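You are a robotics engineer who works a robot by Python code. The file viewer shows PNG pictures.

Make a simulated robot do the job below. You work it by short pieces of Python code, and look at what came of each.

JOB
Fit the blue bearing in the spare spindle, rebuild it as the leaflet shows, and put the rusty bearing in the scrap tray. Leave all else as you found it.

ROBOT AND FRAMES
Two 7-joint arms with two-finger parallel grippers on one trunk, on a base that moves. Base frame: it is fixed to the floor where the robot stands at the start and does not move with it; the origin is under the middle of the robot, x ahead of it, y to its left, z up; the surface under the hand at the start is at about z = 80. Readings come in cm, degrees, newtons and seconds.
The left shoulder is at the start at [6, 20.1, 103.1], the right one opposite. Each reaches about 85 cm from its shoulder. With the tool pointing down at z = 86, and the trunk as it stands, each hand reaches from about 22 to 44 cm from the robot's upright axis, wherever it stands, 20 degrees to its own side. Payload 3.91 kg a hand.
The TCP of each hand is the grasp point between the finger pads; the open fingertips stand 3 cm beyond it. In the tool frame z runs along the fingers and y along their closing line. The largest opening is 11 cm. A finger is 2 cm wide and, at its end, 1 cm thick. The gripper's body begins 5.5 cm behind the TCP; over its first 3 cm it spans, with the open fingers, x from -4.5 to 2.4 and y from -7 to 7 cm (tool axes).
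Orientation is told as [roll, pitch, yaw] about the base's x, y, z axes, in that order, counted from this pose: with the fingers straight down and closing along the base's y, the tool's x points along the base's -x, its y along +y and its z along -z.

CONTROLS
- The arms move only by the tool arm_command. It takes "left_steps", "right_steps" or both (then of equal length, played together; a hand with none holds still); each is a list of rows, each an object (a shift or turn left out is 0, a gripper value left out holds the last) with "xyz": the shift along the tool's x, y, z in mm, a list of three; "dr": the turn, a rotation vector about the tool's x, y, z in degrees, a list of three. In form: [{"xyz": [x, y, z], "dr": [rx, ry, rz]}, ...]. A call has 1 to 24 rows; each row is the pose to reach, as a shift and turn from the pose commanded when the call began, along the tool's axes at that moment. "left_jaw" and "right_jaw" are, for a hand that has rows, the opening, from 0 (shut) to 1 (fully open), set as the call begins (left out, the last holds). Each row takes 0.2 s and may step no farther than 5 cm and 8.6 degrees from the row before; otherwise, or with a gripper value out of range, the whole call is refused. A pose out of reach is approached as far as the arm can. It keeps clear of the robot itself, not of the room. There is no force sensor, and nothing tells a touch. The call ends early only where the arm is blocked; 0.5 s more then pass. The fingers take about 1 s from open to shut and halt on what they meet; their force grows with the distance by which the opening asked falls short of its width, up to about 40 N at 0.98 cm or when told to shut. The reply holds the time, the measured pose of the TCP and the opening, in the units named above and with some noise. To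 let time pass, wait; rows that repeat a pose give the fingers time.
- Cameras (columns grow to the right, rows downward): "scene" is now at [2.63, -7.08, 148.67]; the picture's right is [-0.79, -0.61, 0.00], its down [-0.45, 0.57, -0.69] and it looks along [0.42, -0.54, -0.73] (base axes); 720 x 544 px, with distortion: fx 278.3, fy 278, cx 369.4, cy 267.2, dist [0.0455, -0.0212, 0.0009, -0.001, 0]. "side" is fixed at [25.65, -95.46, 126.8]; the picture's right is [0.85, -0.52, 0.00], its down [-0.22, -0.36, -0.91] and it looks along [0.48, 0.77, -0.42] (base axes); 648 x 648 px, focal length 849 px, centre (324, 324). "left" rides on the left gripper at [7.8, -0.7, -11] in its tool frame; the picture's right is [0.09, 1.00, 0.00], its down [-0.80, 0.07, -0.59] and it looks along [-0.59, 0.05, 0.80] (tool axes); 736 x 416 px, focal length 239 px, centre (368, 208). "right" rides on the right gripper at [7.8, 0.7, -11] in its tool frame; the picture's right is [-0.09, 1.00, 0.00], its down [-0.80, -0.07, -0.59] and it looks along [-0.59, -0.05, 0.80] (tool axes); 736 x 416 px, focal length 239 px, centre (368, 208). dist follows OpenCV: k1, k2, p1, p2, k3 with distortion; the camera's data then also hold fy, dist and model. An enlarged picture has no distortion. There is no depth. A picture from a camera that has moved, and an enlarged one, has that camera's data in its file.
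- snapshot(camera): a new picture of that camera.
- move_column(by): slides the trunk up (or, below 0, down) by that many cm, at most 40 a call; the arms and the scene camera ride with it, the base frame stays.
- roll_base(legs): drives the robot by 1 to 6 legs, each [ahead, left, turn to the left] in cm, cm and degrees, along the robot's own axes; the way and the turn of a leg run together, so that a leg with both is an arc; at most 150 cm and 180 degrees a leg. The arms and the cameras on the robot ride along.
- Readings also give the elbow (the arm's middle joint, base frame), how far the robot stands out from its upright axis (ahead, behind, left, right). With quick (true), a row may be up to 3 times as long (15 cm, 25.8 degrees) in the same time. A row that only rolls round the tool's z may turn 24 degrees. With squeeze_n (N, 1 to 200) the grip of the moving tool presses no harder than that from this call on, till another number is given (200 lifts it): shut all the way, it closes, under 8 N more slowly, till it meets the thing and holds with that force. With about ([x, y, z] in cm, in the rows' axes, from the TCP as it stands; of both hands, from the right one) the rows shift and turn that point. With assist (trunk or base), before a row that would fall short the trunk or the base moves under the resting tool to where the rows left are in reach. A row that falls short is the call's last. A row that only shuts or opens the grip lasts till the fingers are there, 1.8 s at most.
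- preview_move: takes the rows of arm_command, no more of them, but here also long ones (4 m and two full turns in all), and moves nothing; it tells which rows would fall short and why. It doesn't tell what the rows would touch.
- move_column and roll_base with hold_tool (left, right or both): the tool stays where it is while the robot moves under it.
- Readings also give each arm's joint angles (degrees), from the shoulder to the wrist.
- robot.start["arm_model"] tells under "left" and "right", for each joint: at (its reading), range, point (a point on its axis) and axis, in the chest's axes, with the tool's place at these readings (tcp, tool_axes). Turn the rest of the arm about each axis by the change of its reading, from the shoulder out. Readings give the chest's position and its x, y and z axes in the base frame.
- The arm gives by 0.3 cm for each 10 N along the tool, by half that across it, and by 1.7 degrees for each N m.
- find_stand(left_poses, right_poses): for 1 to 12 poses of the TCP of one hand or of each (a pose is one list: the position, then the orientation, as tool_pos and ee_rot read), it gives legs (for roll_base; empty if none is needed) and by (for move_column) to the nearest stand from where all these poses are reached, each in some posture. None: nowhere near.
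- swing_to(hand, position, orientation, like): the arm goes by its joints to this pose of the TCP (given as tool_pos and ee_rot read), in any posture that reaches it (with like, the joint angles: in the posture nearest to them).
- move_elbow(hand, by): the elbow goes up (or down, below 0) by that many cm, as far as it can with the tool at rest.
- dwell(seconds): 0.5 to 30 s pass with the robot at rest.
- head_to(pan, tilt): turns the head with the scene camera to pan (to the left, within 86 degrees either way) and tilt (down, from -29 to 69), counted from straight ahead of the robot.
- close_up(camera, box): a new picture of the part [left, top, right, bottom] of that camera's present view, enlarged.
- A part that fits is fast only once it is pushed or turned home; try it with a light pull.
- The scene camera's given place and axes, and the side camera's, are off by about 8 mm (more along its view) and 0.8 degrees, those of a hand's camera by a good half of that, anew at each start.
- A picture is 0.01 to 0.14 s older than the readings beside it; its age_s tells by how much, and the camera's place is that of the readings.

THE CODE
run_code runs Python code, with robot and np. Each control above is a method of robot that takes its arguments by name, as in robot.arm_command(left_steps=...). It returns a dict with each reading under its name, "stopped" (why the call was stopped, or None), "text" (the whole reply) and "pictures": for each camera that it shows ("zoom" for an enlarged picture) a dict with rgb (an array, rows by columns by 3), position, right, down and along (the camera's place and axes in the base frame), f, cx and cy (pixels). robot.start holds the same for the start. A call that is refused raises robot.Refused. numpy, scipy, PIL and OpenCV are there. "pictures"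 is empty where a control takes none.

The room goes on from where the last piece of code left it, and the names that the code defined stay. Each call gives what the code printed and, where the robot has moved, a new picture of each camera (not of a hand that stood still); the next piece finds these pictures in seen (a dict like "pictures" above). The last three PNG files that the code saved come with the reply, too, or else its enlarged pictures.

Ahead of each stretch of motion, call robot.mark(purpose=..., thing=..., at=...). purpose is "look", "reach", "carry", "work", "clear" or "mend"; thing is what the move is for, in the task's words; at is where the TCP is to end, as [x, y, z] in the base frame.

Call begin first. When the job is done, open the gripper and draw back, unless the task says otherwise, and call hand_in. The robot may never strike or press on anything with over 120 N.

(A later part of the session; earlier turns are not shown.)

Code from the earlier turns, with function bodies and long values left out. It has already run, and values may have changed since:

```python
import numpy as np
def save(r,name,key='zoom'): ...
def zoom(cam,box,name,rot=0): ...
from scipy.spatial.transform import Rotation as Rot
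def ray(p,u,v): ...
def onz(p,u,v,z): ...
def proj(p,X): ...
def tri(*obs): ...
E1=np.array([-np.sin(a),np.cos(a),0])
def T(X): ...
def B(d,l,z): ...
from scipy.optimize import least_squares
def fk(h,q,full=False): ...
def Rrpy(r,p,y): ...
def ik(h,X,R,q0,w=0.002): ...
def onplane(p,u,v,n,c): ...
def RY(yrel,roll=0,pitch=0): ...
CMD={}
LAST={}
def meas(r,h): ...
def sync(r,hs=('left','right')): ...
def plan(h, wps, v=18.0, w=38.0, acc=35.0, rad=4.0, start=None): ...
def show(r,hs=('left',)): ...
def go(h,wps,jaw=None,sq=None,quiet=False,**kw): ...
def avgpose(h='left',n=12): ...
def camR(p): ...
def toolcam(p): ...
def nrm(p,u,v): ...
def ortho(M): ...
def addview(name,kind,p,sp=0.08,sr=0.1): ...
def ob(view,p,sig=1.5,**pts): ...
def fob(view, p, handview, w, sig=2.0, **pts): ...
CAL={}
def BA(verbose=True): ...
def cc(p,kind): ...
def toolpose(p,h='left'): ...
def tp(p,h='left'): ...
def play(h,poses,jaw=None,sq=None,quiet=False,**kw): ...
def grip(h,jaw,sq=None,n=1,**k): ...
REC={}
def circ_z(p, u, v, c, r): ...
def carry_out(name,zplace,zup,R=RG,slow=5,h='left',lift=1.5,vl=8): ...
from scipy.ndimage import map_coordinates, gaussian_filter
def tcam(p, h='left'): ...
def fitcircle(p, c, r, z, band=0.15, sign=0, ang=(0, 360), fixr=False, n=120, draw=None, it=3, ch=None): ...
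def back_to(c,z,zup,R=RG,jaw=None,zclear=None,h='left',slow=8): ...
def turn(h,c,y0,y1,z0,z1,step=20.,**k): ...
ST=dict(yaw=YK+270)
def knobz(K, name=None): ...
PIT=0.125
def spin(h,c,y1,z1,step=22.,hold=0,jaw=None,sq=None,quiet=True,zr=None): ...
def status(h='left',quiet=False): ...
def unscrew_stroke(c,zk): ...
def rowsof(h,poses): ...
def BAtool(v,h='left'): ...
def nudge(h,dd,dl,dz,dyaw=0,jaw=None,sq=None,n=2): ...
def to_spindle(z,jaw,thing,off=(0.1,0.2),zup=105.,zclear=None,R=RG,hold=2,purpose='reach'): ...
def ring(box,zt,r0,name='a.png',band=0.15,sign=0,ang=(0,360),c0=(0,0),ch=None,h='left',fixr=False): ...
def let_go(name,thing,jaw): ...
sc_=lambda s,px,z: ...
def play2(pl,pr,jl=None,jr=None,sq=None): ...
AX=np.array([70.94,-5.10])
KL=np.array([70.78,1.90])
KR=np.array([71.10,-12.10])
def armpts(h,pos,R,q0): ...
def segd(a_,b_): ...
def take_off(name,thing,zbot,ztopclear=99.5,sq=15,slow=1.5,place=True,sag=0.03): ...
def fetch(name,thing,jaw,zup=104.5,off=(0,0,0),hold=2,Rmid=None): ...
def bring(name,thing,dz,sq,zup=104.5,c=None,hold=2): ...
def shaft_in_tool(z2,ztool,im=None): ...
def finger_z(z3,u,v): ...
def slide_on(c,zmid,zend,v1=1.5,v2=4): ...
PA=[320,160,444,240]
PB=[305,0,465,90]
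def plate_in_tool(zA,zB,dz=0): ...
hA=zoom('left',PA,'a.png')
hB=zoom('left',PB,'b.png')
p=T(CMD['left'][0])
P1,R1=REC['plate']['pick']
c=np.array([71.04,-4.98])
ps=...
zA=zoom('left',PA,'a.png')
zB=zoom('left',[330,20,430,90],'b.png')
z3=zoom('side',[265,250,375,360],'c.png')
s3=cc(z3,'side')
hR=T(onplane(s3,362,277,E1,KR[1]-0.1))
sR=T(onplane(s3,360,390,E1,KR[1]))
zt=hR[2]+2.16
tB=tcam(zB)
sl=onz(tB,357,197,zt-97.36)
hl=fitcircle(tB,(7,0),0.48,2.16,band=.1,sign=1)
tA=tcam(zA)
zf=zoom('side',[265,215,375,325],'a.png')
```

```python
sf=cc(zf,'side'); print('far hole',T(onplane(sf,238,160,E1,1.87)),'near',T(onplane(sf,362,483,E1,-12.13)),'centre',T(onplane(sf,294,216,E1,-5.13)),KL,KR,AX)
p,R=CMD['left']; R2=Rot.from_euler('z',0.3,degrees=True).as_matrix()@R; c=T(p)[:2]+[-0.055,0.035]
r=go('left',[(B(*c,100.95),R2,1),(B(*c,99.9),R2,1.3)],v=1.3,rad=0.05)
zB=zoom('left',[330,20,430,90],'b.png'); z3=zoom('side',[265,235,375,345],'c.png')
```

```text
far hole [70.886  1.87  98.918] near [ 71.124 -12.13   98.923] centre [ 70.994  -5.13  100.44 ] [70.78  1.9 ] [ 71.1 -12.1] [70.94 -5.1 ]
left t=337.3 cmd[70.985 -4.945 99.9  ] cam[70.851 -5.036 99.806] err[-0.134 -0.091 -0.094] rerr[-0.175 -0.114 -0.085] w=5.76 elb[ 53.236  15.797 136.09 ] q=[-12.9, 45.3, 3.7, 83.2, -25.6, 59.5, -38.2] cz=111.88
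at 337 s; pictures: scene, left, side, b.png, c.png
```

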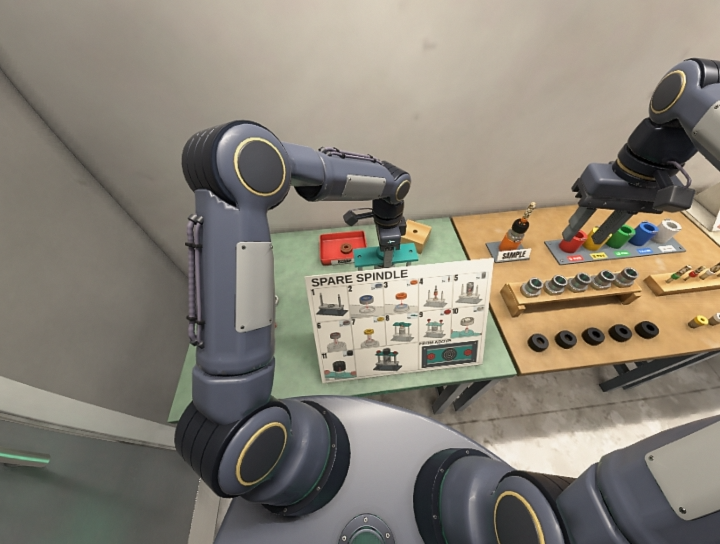

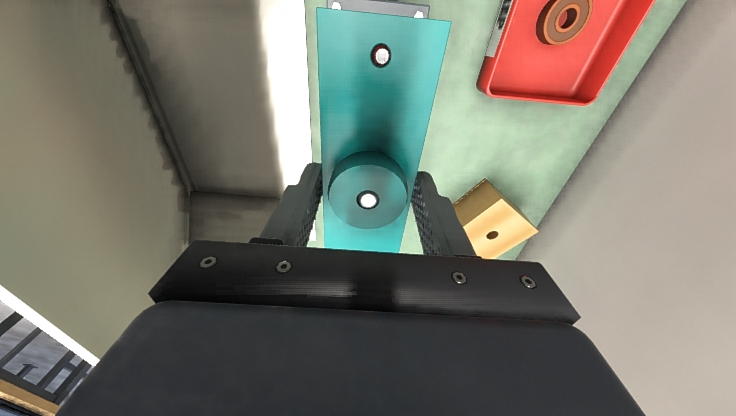

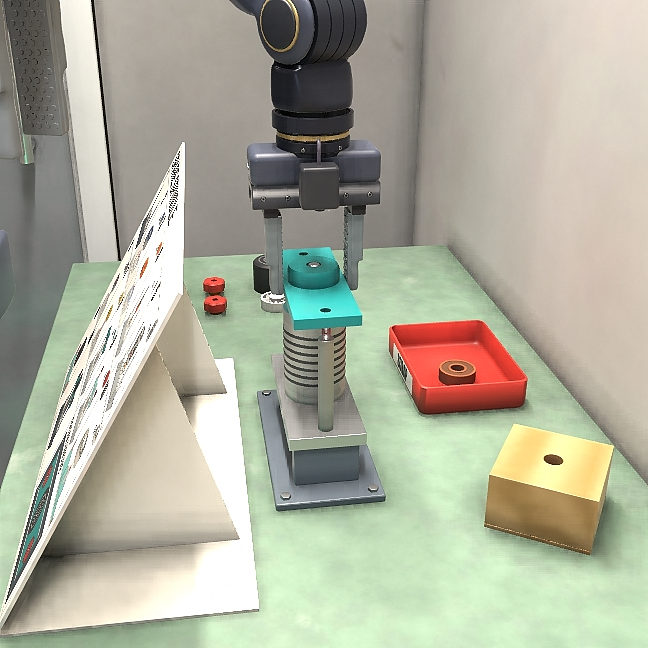

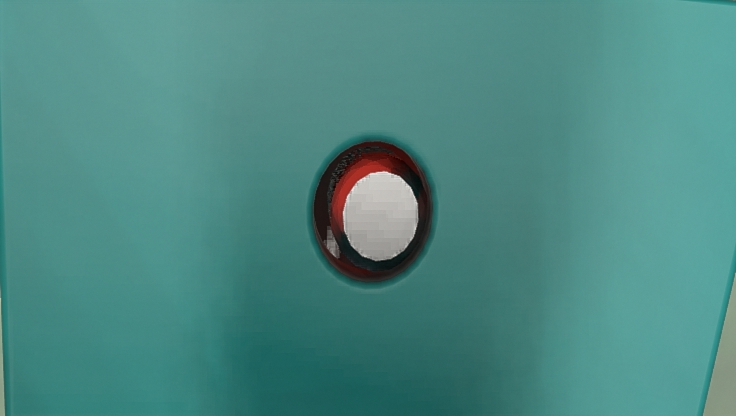

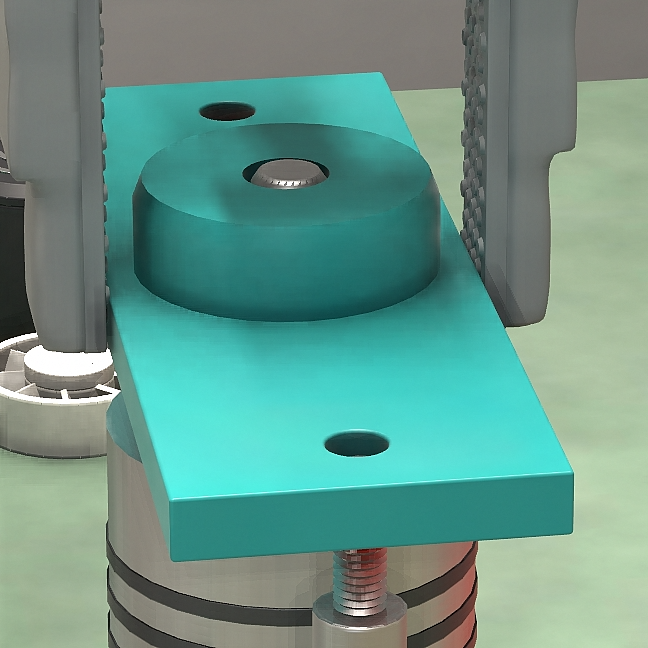

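```python
c=c+[0.05,0]
r=go('left',[(B(*c,99.6),R2,1.5),(B(*c,98.2),R2,1.5)],v=1.5,rad=0.05)
zoom('side',[255,240,375,360],'a.png')
X,_=meas(r,'left'); print((X[2]+LAST['left'][0][2])/2)
zoom('left',PB,'b.png');
```

```text
left t=338.7 cmd[71.035 -4.945 98.2  ] cam[70.986 -5.091 98.254] err[-0.049 -0.146  0.054] rerr[-0.121  0.192 -0.085] w=5.76 elb[ 54.009  15.422 135.51 ] q=[-12.3, 46.8, 3.4, 83.7, -26.0, 57.6, -38.1] cz=111.86
98.22675694005368
at 339 s; pictures: scene, left, side, a.png, b.png
```

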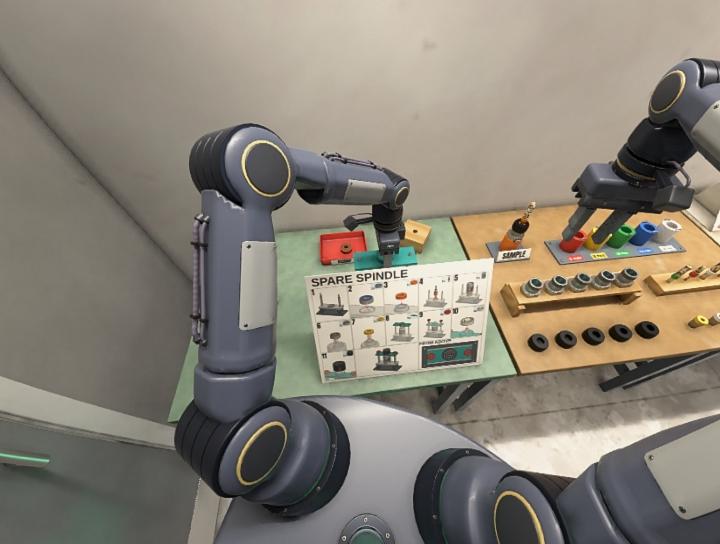

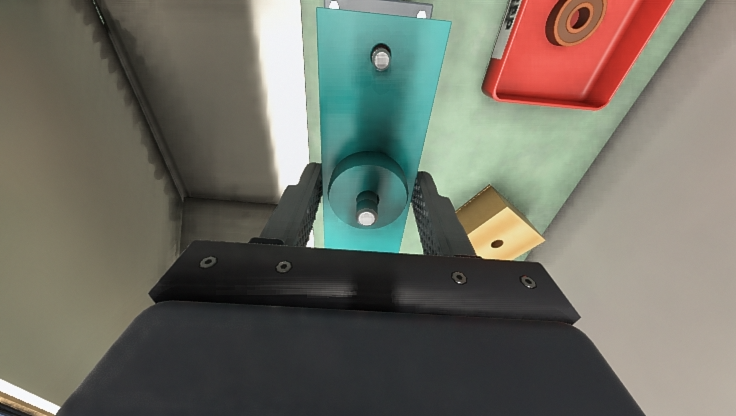

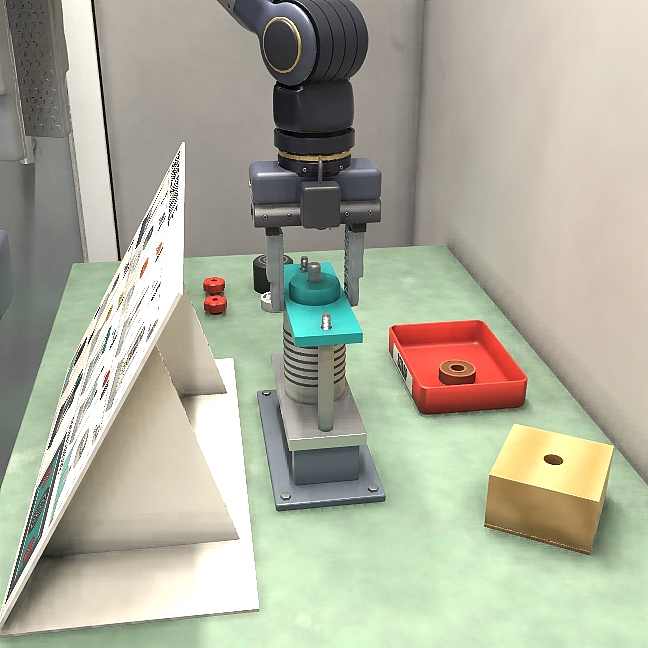

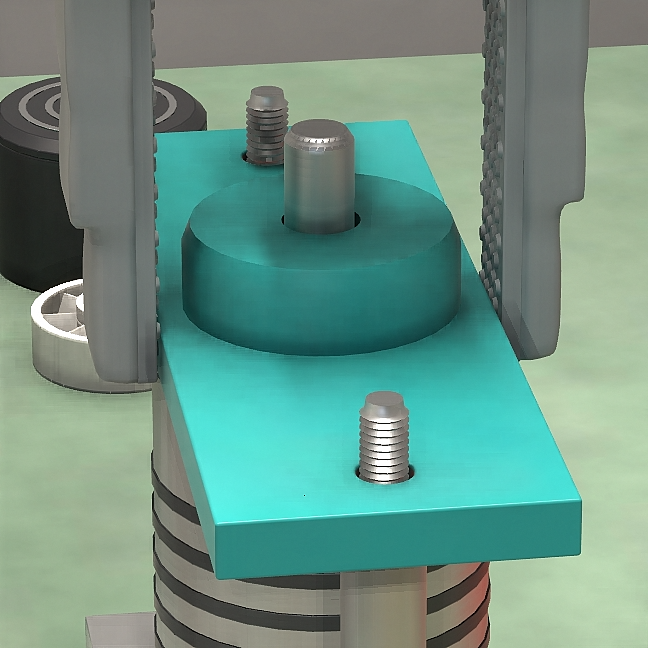

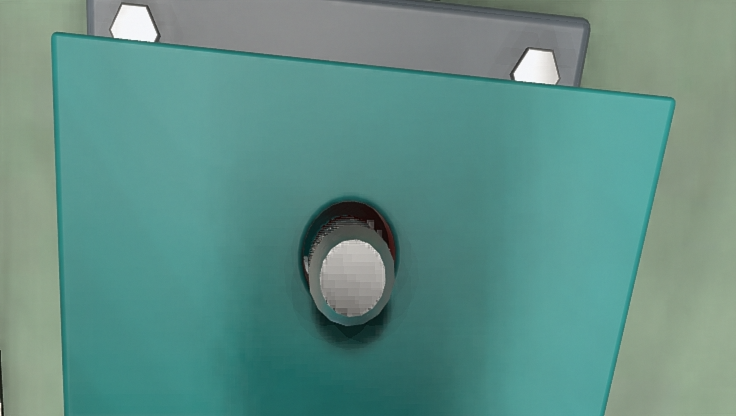

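```python
robot.mark(purpose='clear',thing='teal top plate',at=list(B(*AX,104)))
r=grip('left',7.3)
zoom('side',[255,240,375,360],'a.png')
p=T(CMD['left'][0]); P1,R1=REC['kR']['put']; s=T(P1)+[0.03,0.05,-0.02]
robot.mark(purpose='reach',thing='right red knob',at=list(P1))
ps=plan('left',[(B(p[0],p[1],105.5),None),(B(69.5,10,105.5),RY(-75)),(B(63,27,97),R1),(B(s[0],s[1],89),R1),(B(s[0],s[1],85),R1),(B(*s),R1,6)],rad=2.5)
k=4
r=play('left',ps[:k]+ps[k:]+[ps[-1]]*2) if False else None
r=play('left',ps+[ps[-1]]*2,jaw=6.6); ST['yaw']=-44
KB=[300,130,440,220]
z2=zoom('left',KB,'b.png'); z3=zoom('side',[255,240,375,360],'c.png')
```

```text
left t=339.6 cmd[71.035 -4.945 98.2  ] cam[70.984 -5.021 98.134] err[-0.051 -0.076 -0.066] rerr[-0.031 -0.002  0.037] w=7.26 elb[ 54.032  15.564 135.53 ] q=[-12.4, 46.9, 3.3, 83.7, -26.1, 57.5, -38.0] cz=111.88
left t=343.9 cmd[61.53 29.05 83.48] cam[61.418 29.086 83.445] err[-0.112  0.036 -0.035] rerr[ 0.076 -0.019 -0.143] w=6.57 elb[ 53.816  30.015 134.67 ] q=[22.7, 37.6, -17.3, 119.3, -25.1, 13.6, -35.6] cz=112.03
at 344 s; pictures: scene, left, side, a.png, b.png, c.png
```

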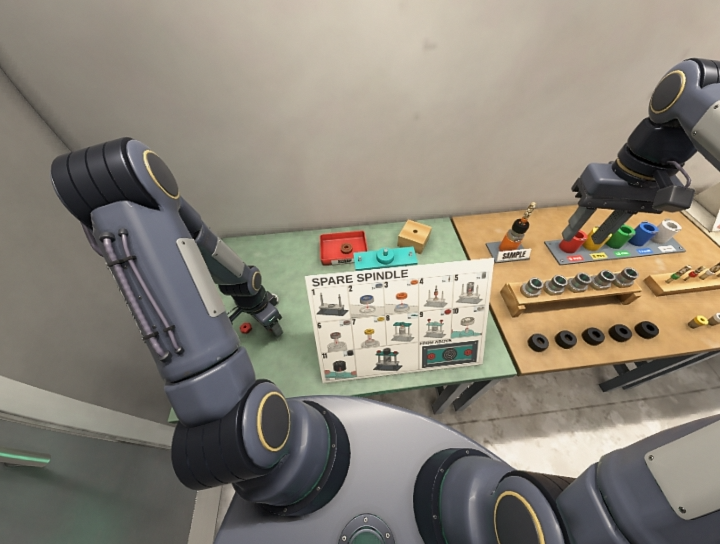

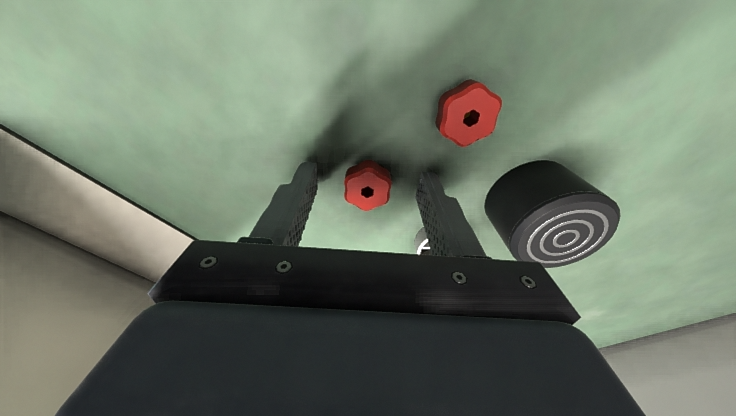

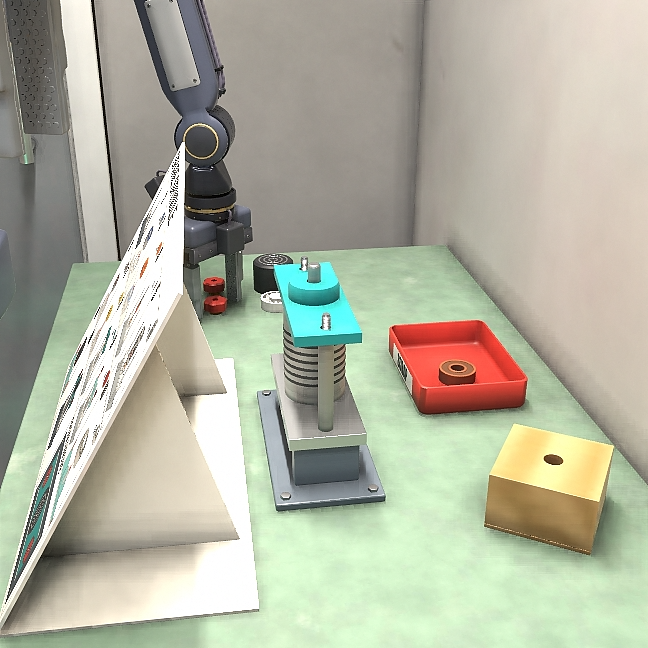

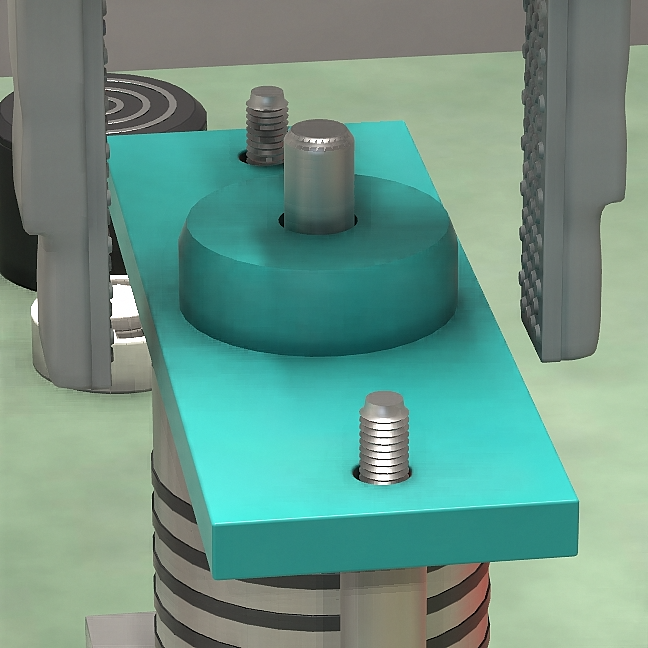

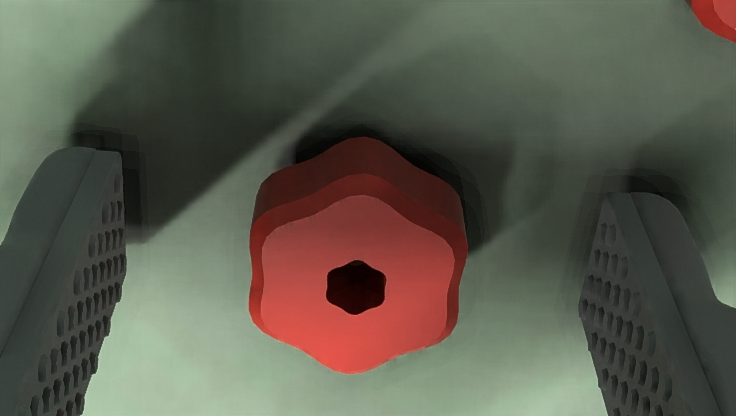

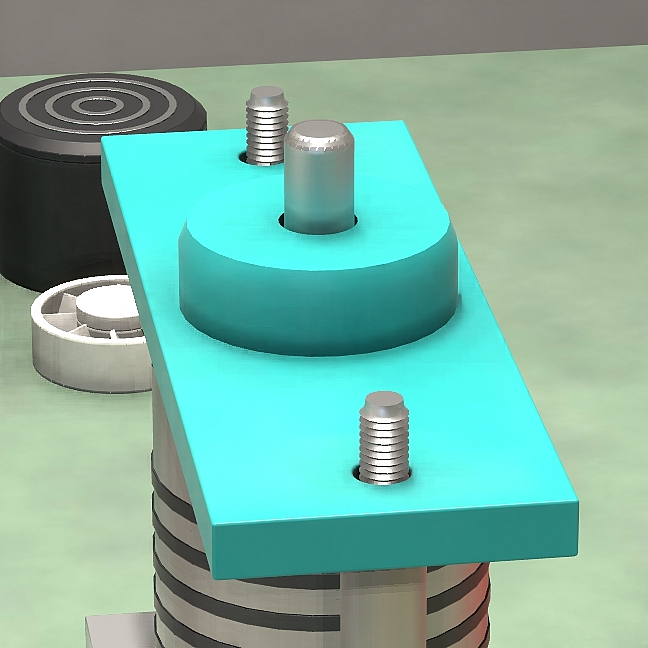

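```python
r=grip('left',0,35)
zk0=zoom('left',KB,'a.png')
def knob_over(K,c,thing):
    p=T(CMD['left'][0]); R0_=CMD['left'][1]
    robot.mark(purpose='carry',thing=thing,at=list(B(*K,100.1)))
    ps=plan('left',[(B(p[0],p[1],p[2]+1.5),None,8),(B(p[0],p[1],92),None),(B(65,25,102),RY(-30)),(B(70,10,106.5),RY(-10)),(B(*c,106.5),RY(1.3)),(B(*c,102.4),RY(1.3),10),(B(*c,101.4),RY(1.3),4)],rad=2.2)
    r=play('left',ps+[ps[-1]]*2); ST['yaw']=1.3; return r
r=knob_over(KR,KR+[0.1,0.13],'right red knob')
z2=zoom('left',[340,110,620,268],'b.png'); z3=zoom('side',[270,240,380,350],'c.png')
```

```text
left t=346.7 cmd[61.53 29.05 83.48] cam[61.403 28.963 83.339] err[-0.127 -0.087 -0.141] rerr[ 0.076  0.138 -0.121] w=3.1 elb[ 53.896  30.348 134.52 ] q=[22.7, 37.7, -17.3, 119.2, -25.1, 13.8, -35.6] cz=112.03
left t=351.6 cmd[ 71.2  -11.97 101.4 ] cam[ 71.136 -12.153 101.234] err[-0.064 -0.183 -0.166] rerr[-0.001 -0.105  0.015] w=3.09 elb[ 51.624   8.87  135.59 ] q=[-26.3, 52.9, -8.8, 70.2, -13.1, 64.7, 48.3] cz=112.04
at 352 s; pictures: scene, left, side, a.png, b.png, c.png
```

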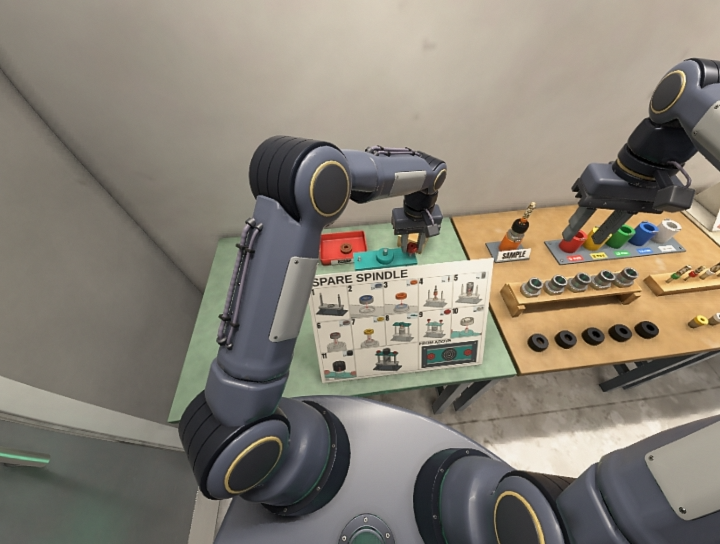

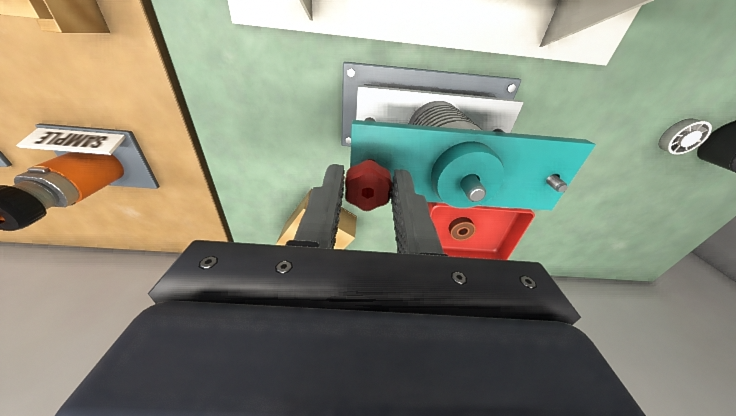

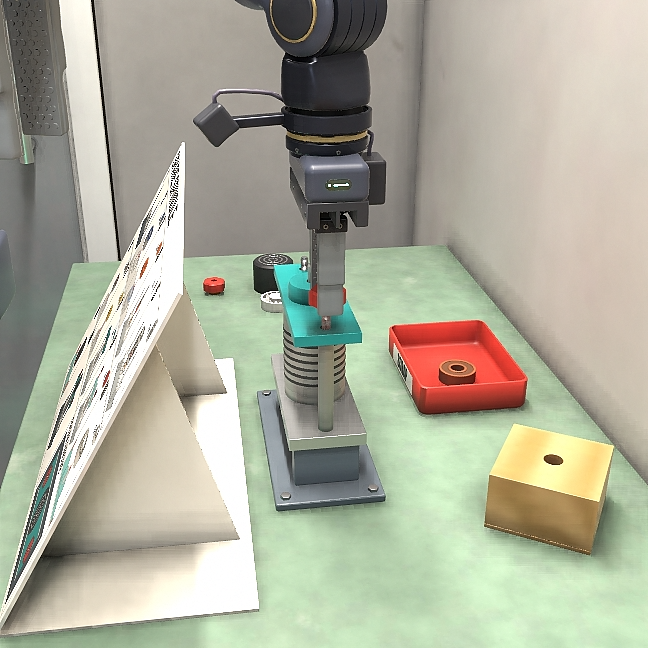

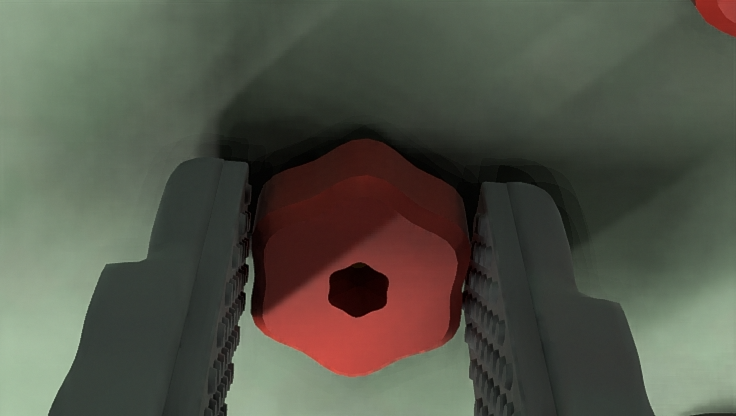

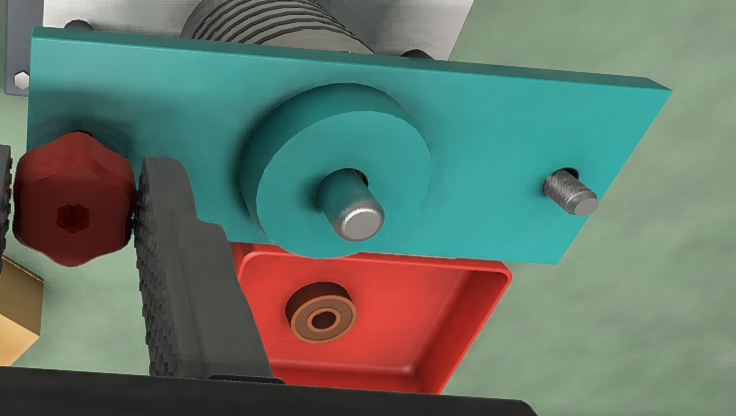

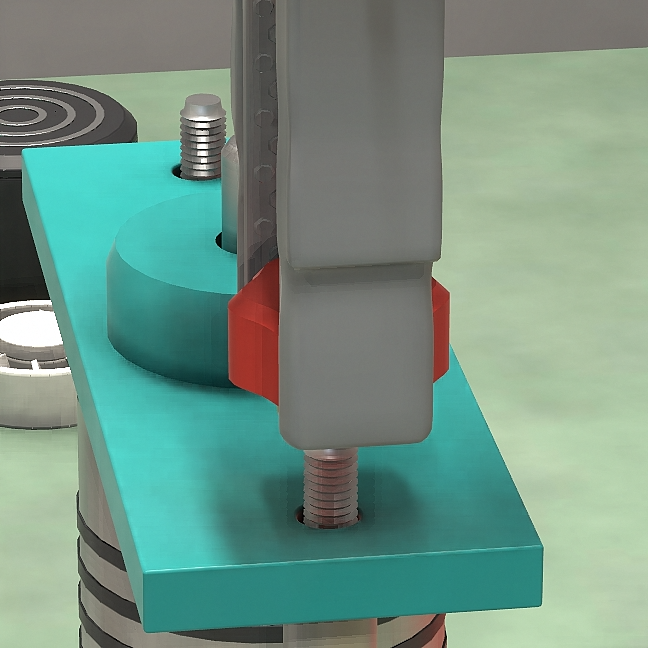

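```python
def pnp(obs,h='left'):
    X0,R0_=toolpose(obs[0][0],h)
    def f(x):
        X=X0+x[:3]; R=Rot.from_rotvec(np.radians(x[3:])).as_matrix()@R0_; res=[]
        for p,P_,uv,s in obs: res+=list((proj(tcam(p,h),R.T@(P_-X))-uv)/s)
        return np.r_[res,x[:3]/0.07,x[3:]/0.12]
    s=least_squares(f,np.zeros(6)); print('pnp res',s.fun[:-6].round(1),'d',s.x)
    return X0+s.x[:3],Rot.from_rotvec(np.radians(s.x[3:])).as_matrix()@R0_
zc=zoom('left',[335,55,535,168],'a.png'); zd_=zoom('left',KB,'b.png')
P=CAL['P']
```

```text
at 352 s; pictures: a.png, b.png
```

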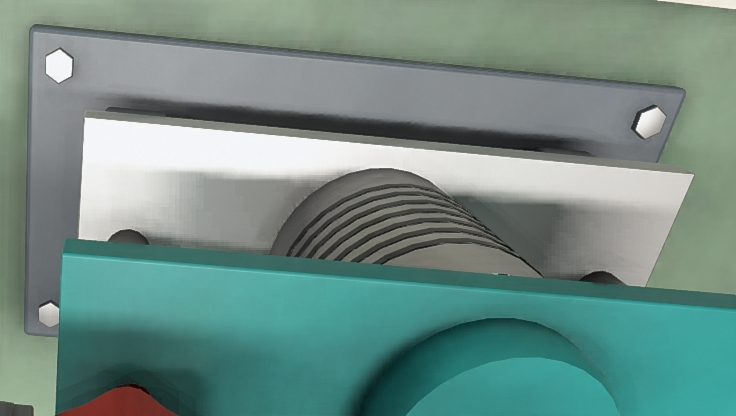

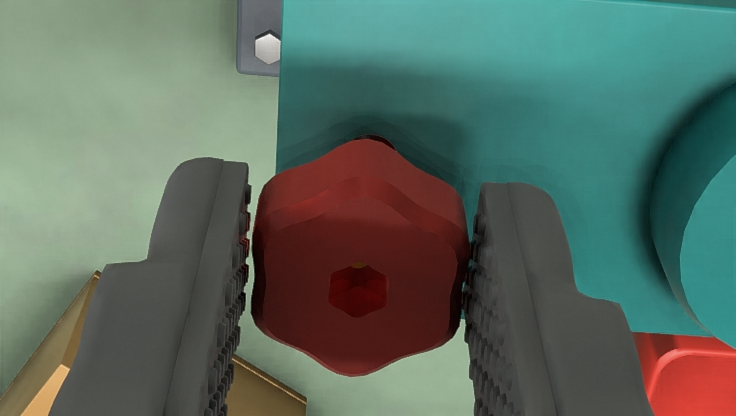

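```python
X,R=pnp([(zc,P['boltNL'],(59,66),1),(zc,P['boltFL'],(651,123),1),(zc,P['bpNL'],(85.5,118),1),(zc,P['bpFL'],(694.5,174),1),(zd_,P['boltNR'],(268,48),1.5),(z2,P['sL'],(585,206.5),.7)])
kt=onz(tcam(zd_),358.5,290.5,1.55); print('knob in tool',kt)
Kw=T(X+R@np.array([kt[0],kt[1],3.5])); print('tool',T(X),'knob bottom',Kw,'stud',T(P['sR']))
```

```text
pnp res [-0.1 -0.5 -0.4 -0.3 -1.  -0.6 -0.7  0.4  1.5  0.   0.7  0.8] d [-0.033  0.003  0.109  0.028  0.068 -0.041]
knob in tool [-0.055 -0.005  1.55 ]
tool [ 71.105 -12.164 101.344] knob bottom [ 71.162 -12.168  97.844] stud [ 71.104 -12.116  97.382]
at 352 s; pictures: none, as the robot has not moved
```

```python
cK=T(CMD['left'][0])[:2]+[-0.09,0.04]
r=go('left',[(B(*cK,101.2),None,1),(B(*cK,99.95),None,1.3)],v=1.3,rad=0.05)
status()
z3=zoom('side',[270,240,380,350],'c.png'); z2=zoom('left',KB,'b.png')
```

```text
left t=353.3 cmd[ 71.11 -11.93  99.95] cam[ 71.083 -12.01  100.043] err[-0.027 -0.08   0.093] rerr[ 0.017 -0.168 -0.032] w=3.09 elb[ 51.594   8.571 134.74 ] q=[-26.0, 53.7, -8.9, 71.2, -13.2, 62.8, 48.4] cz=112.06
t=353.3 yaw=1 z=99.95 err[-0.065 -0.049  0.152] rerr[ 0.012 -0.234  0.034] w=3.09 q7=48.4 elb[ 51.594   8.571 134.74 ]
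at 353 s; pictures: scene, left, side, c.png, b.png
```

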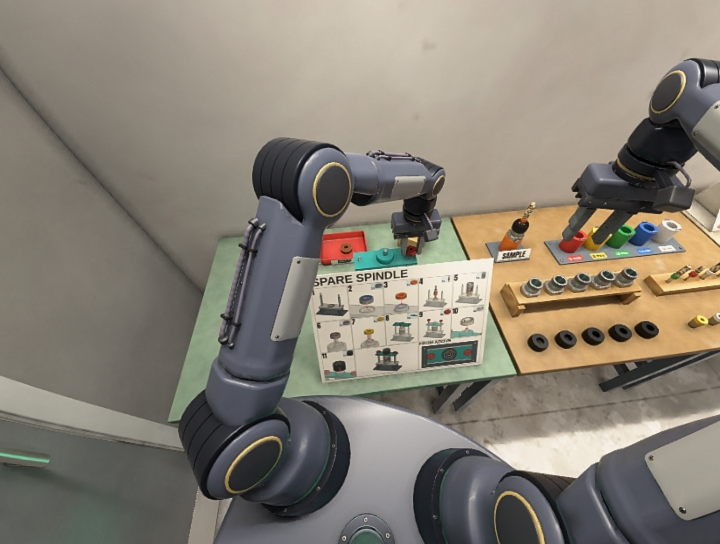

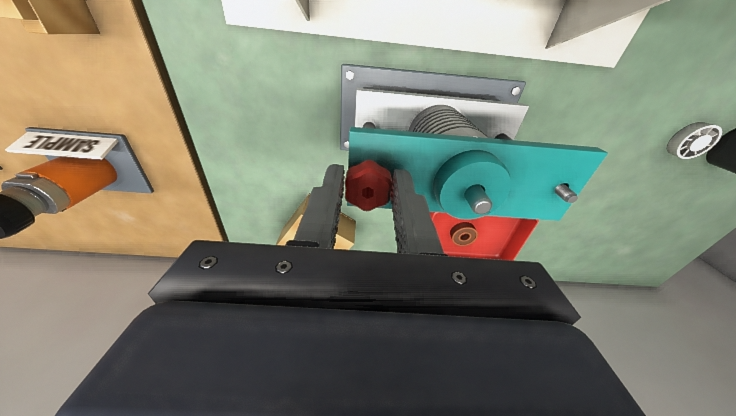

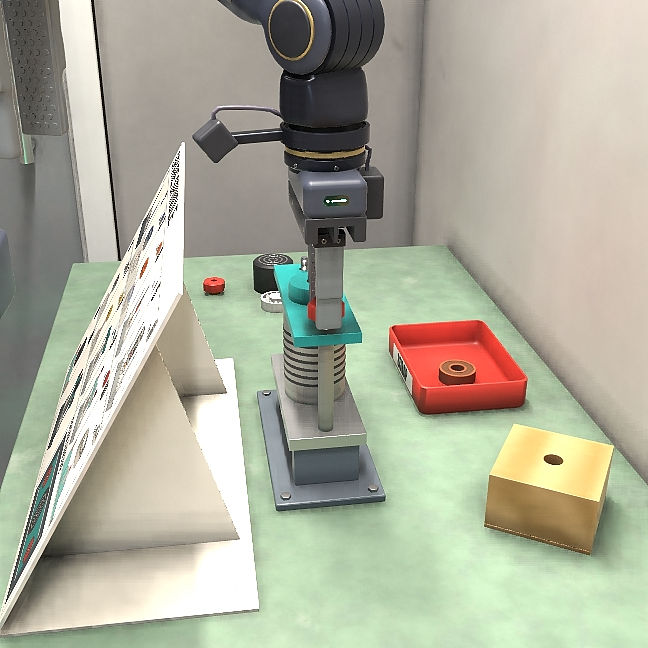

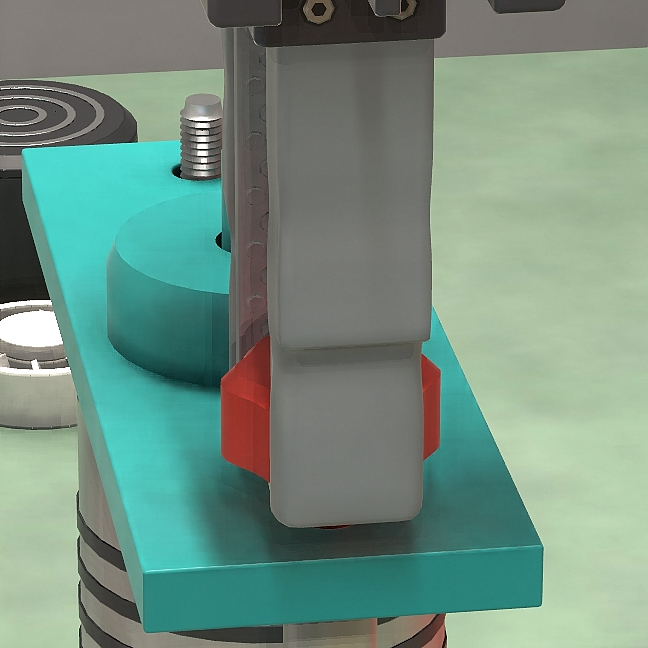

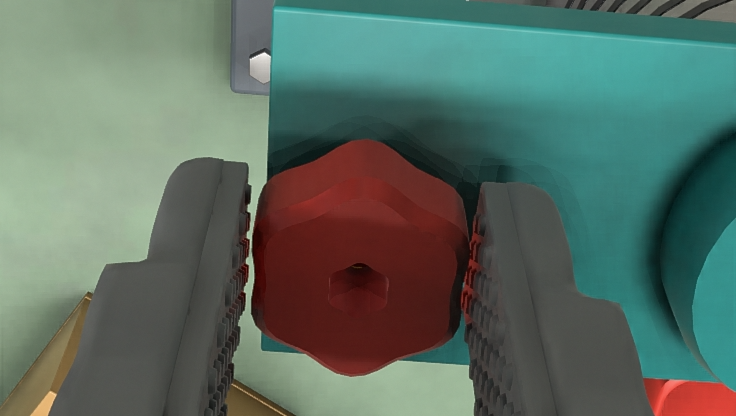

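```python
robot.mark(purpose='work',thing='right red knob (screw on)',at=list(B(*KR,99.6)))
cK=KR+[0.09,0.11]; YA,YB=-224.,136.
r,e,er=spin('left',cK,YA,99.87,step=16,quiet=False)
turns=(1.3-YA)/360
knobz(KR,'a.png'); z2=zoom('left',KB,'b.png')
```

```text
t=356.8 yaw=-224 z=99.87 err[ 0.011 -0.115  0.154] rerr[-0.187 -0.244  0.262] w=3.09 q7=-157.3 elb[ 58.887  15.748 129.29 ]
at 357 s; pictures: scene, left, side, a.png, b.png
```

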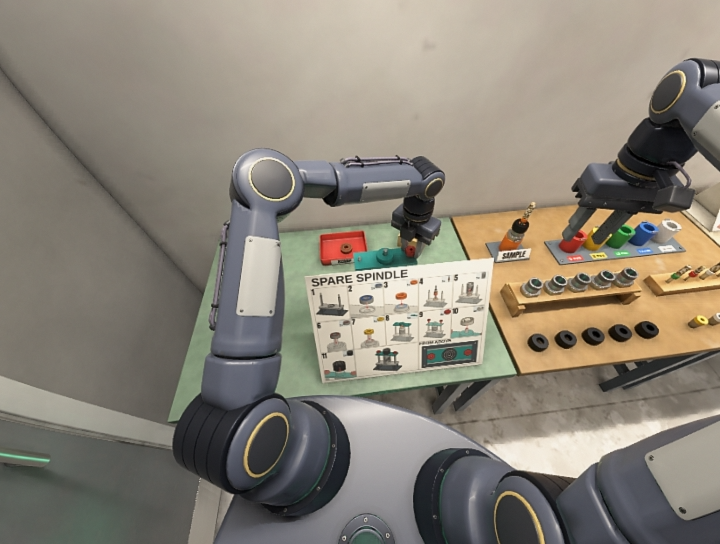

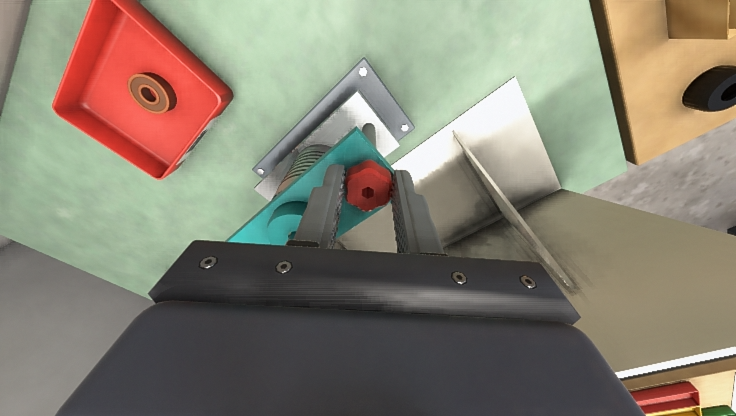

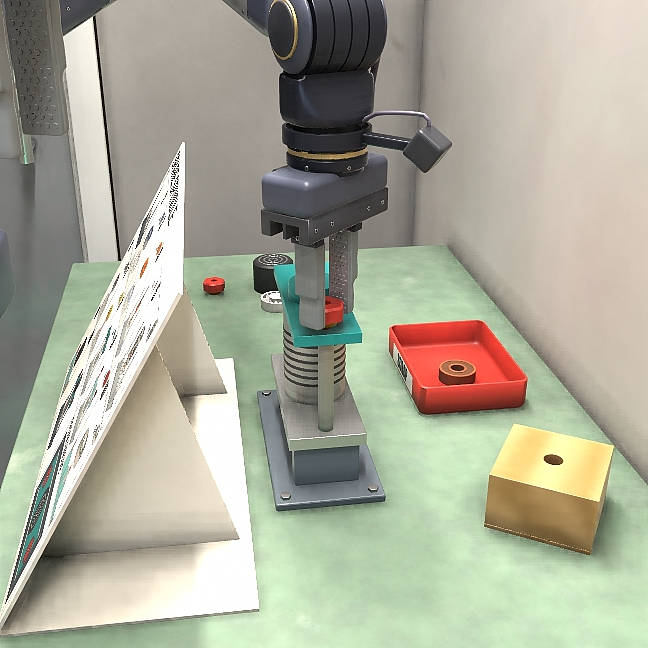

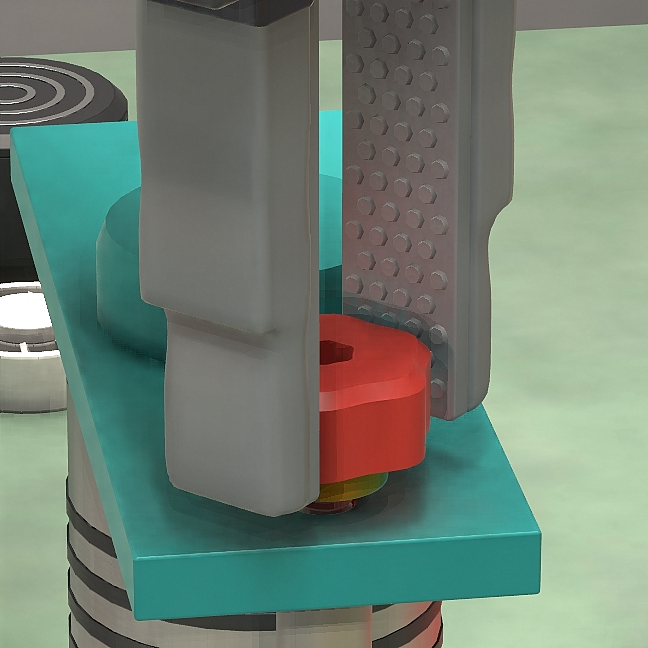

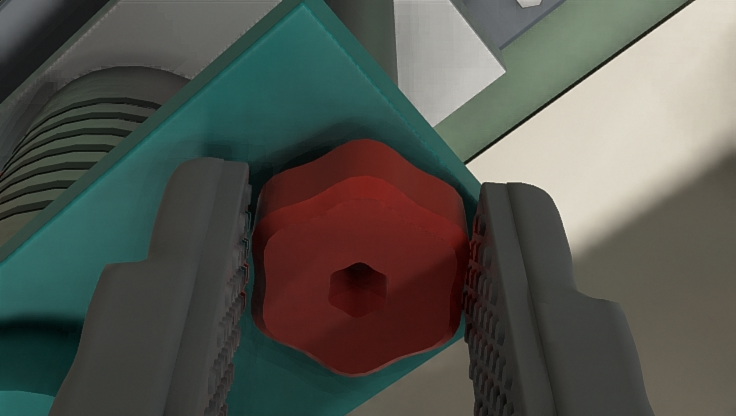

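```python
def red_low(z,c0,c1):
    im=z['rgb'].astype(float); R_,G_,B_=im[...,0],im[...,1],im[...,2]
    m=(R_>1.9*G_)&(R_>1.9*B_)&(R_>80)
    return float(np.mean([np.nonzero(m[:,c])[0].max() for c in range(c0,c1)]))
ZK=99.64
def screw_stroke(c,n,ang=360,sq=35):
    grip('left',4.6,quiet=True)
    spin('left',c,YB,ZK+n*PIT)
    grip('left',0,sq,quiet=True)
    return spin('left',c,YB-ang,ZK+(n-ang/360)*PIT-0.04,quiet=False)
n=3.37; print(red_low(knobz(KR),392,402))
for i in range(3):
    r,e,er=screw_stroke(cK,n); n-=1
    print(n,red_low(knobz(KR,'abc'[i]+'.png'),392,402))
    if abs(er[2])>1.2: break
```

```text
469.5
t=367.9 yaw=-224 z=99.90 err[-0.048 -0.082  0.045] rerr[0.211 0.175 0.03 ] w=3.08 q7=-157.4 elb[ 59.003  15.855 129.24 ]
2.37 478.1
t=377.6 yaw=-224 z=99.77 err[-0.104  0.012 -0.045] rerr[ 0.075 -0.156 -0.045] w=3.1 q7=-156.9 elb[ 58.922  15.841 128.84 ]
1.37 485.9
t=387.6 yaw=-224 z=99.65 err[-0.155 -0.083 -0.025] rerr[ 0.147  0.162 -0.183] w=3.09 q7=-157.1 elb[ 59.007  15.506 128.73 ]
0.3700000000000001 494.1
at 388 s; pictures: scene, left, side, a.png, b.png, c.png
```

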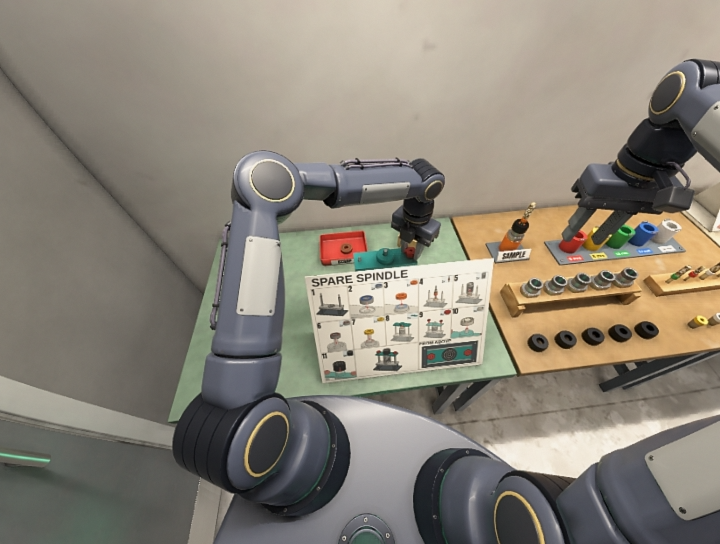

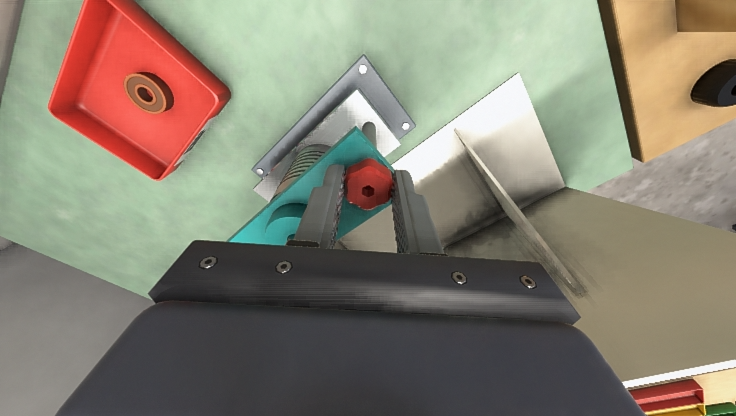

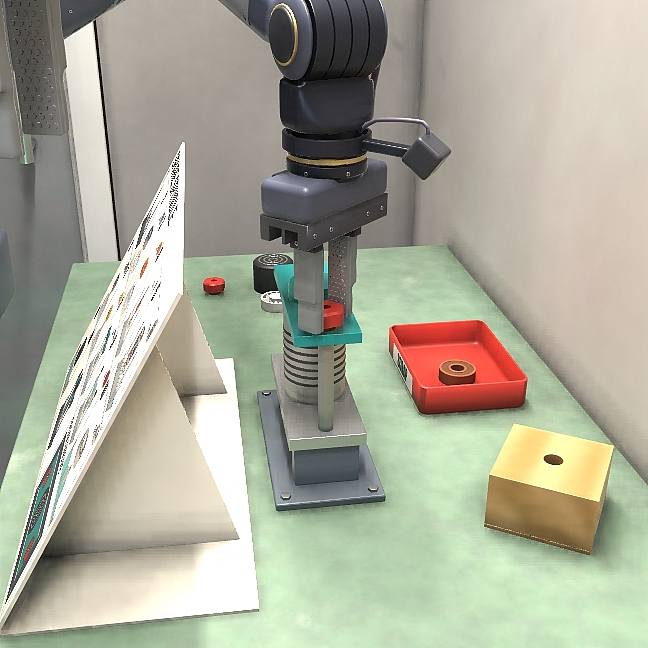

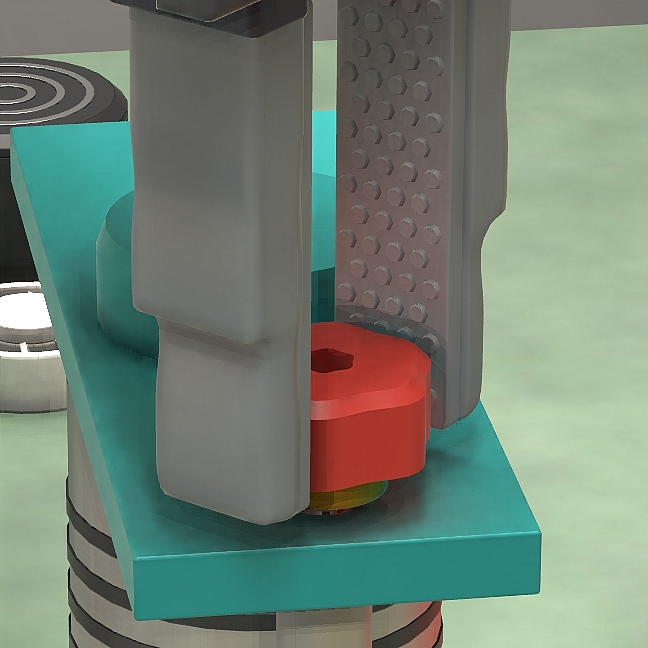

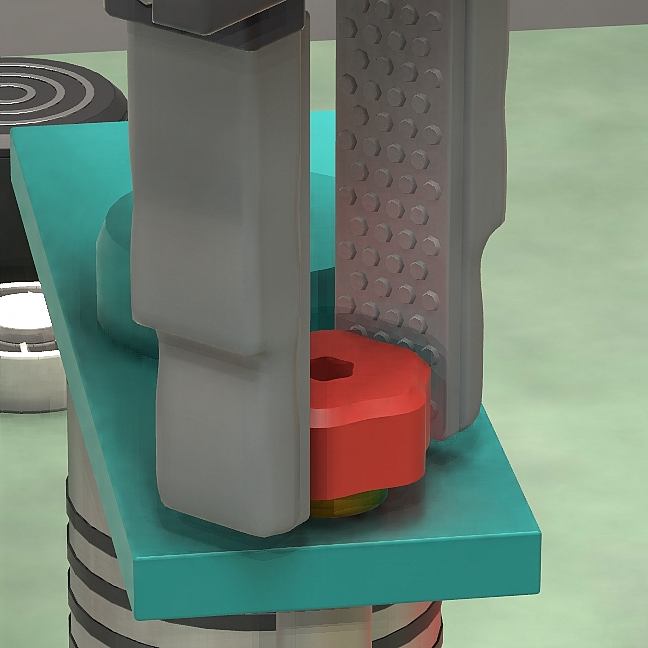

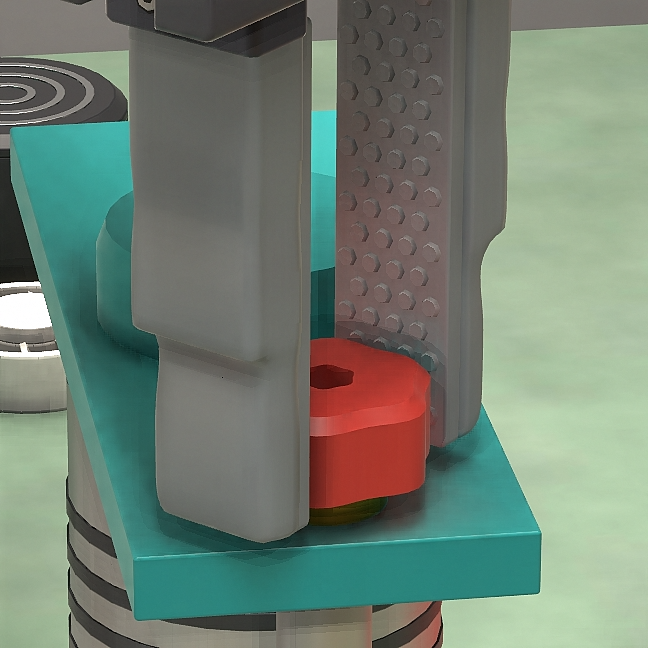

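```python
def knob_angle(z=None,zt=1.78):
    z=z or robot.close_up(camera='left',box=KB)['pictures']['zoom']; tc=tcam(z); im=z['rgb'].astype(float)
    red=gaussian_filter((im[...,0]-np.maximum(im[...,1],im[...,2]))/(im.sum(2)+30),1.)
    th=np.radians(np.linspace(125,235,56)); rr=np.linspace(1.2,1.95,76); out=[]
    for t in th:
        uv=proj(tc,np.c_[rr*np.cos(t),rr*np.sin(t),np.full(76,zt)]); v=map_coordinates(red,[uv[:,1]-.5,uv[:,0]-.5],order=1); out.append(rr[np.argmin(np.gradient(v))])
    A=np.c_[np.ones_like(th),np.cos(th),np.sin(th),np.cos(6*th),np.sin(6*th)]; x=np.linalg.lstsq(A,np.array(out),rcond=None)[0]
    return round(float(np.degrees(np.arctan2(x[4],x[3]))/6),1)
print('in-hand angle',knob_angle())
grip('left',4.6,quiet=True); spin('left',cK,16.,ZK+n*PIT); grip('left',0,30,quiet=True)
print('in-hand angle',knob_angle())
r,e,er=spin('left',cK,16.-110,ZK,step=14,quiet=False); a0=knob_angle(); print(a0)
for i in range(6):
    r,e,er=spin('left',cK,ST['yaw']-12,ZK-0.02,step=8,quiet=False); a1=knob_angle(); print(a1)
    if abs(a1-a0)>2.5 or er[2]>0.8 or r['left_grip_width']>3.17: break
knobz(KR,'a.png'); z2=zoom('left',KB,'b.png')
```

```text
in-hand angle -1.7
in-hand angle -0.6
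t=394.9 yaw=-94 z=99.64 err[-0.044  0.038 -0.017] rerr[ 0.086 -0.134 -0.147] w=2.97 q7=-37.3 elb[ 55.373  11.89  133.05 ]
-0.4
t=395.9 yaw=-106 z=99.62 err[-0.01   0.014 -0.043] rerr[-0.03  -0.073 -0.206] w=2.96 q7=-47.5 elb[ 56.15   12.405 132.68 ]
-0.3
t=396.9 yaw=-118 z=99.62 err[ 0.019  0.04  -0.018] rerr[ 0.118 -0.135 -0.036] w=2.96 q7=-58.2 elb[ 56.259  13.014 132.05 ]
0.2
t=397.7 yaw=-130 z=99.62 err[ 0.024 -0.041 -0.044] rerr[ 0.091 -0.22   0.537] w=2.96 q7=-68.7 elb[ 56.575  13.53  132.06 ]
-0.1
t=398.6 yaw=-142 z=99.62 err[-0.014  0.024  0.03 ] rerr[ 0.119 -0.244  0.587] w=2.96 q7=-79.7 elb[ 57.097  13.832 131.5  ]
0.2
t=399.6 yaw=-154 z=99.62 err[-0.079 -0.057 -0.009] rerr[-0.156  0.206  0.697] w=3.06 q7=-91.0 elb[ 57.261  14.367 131.22 ]
-9.3
at 400 s; pictures: scene, left, side, a.png, b.png
```

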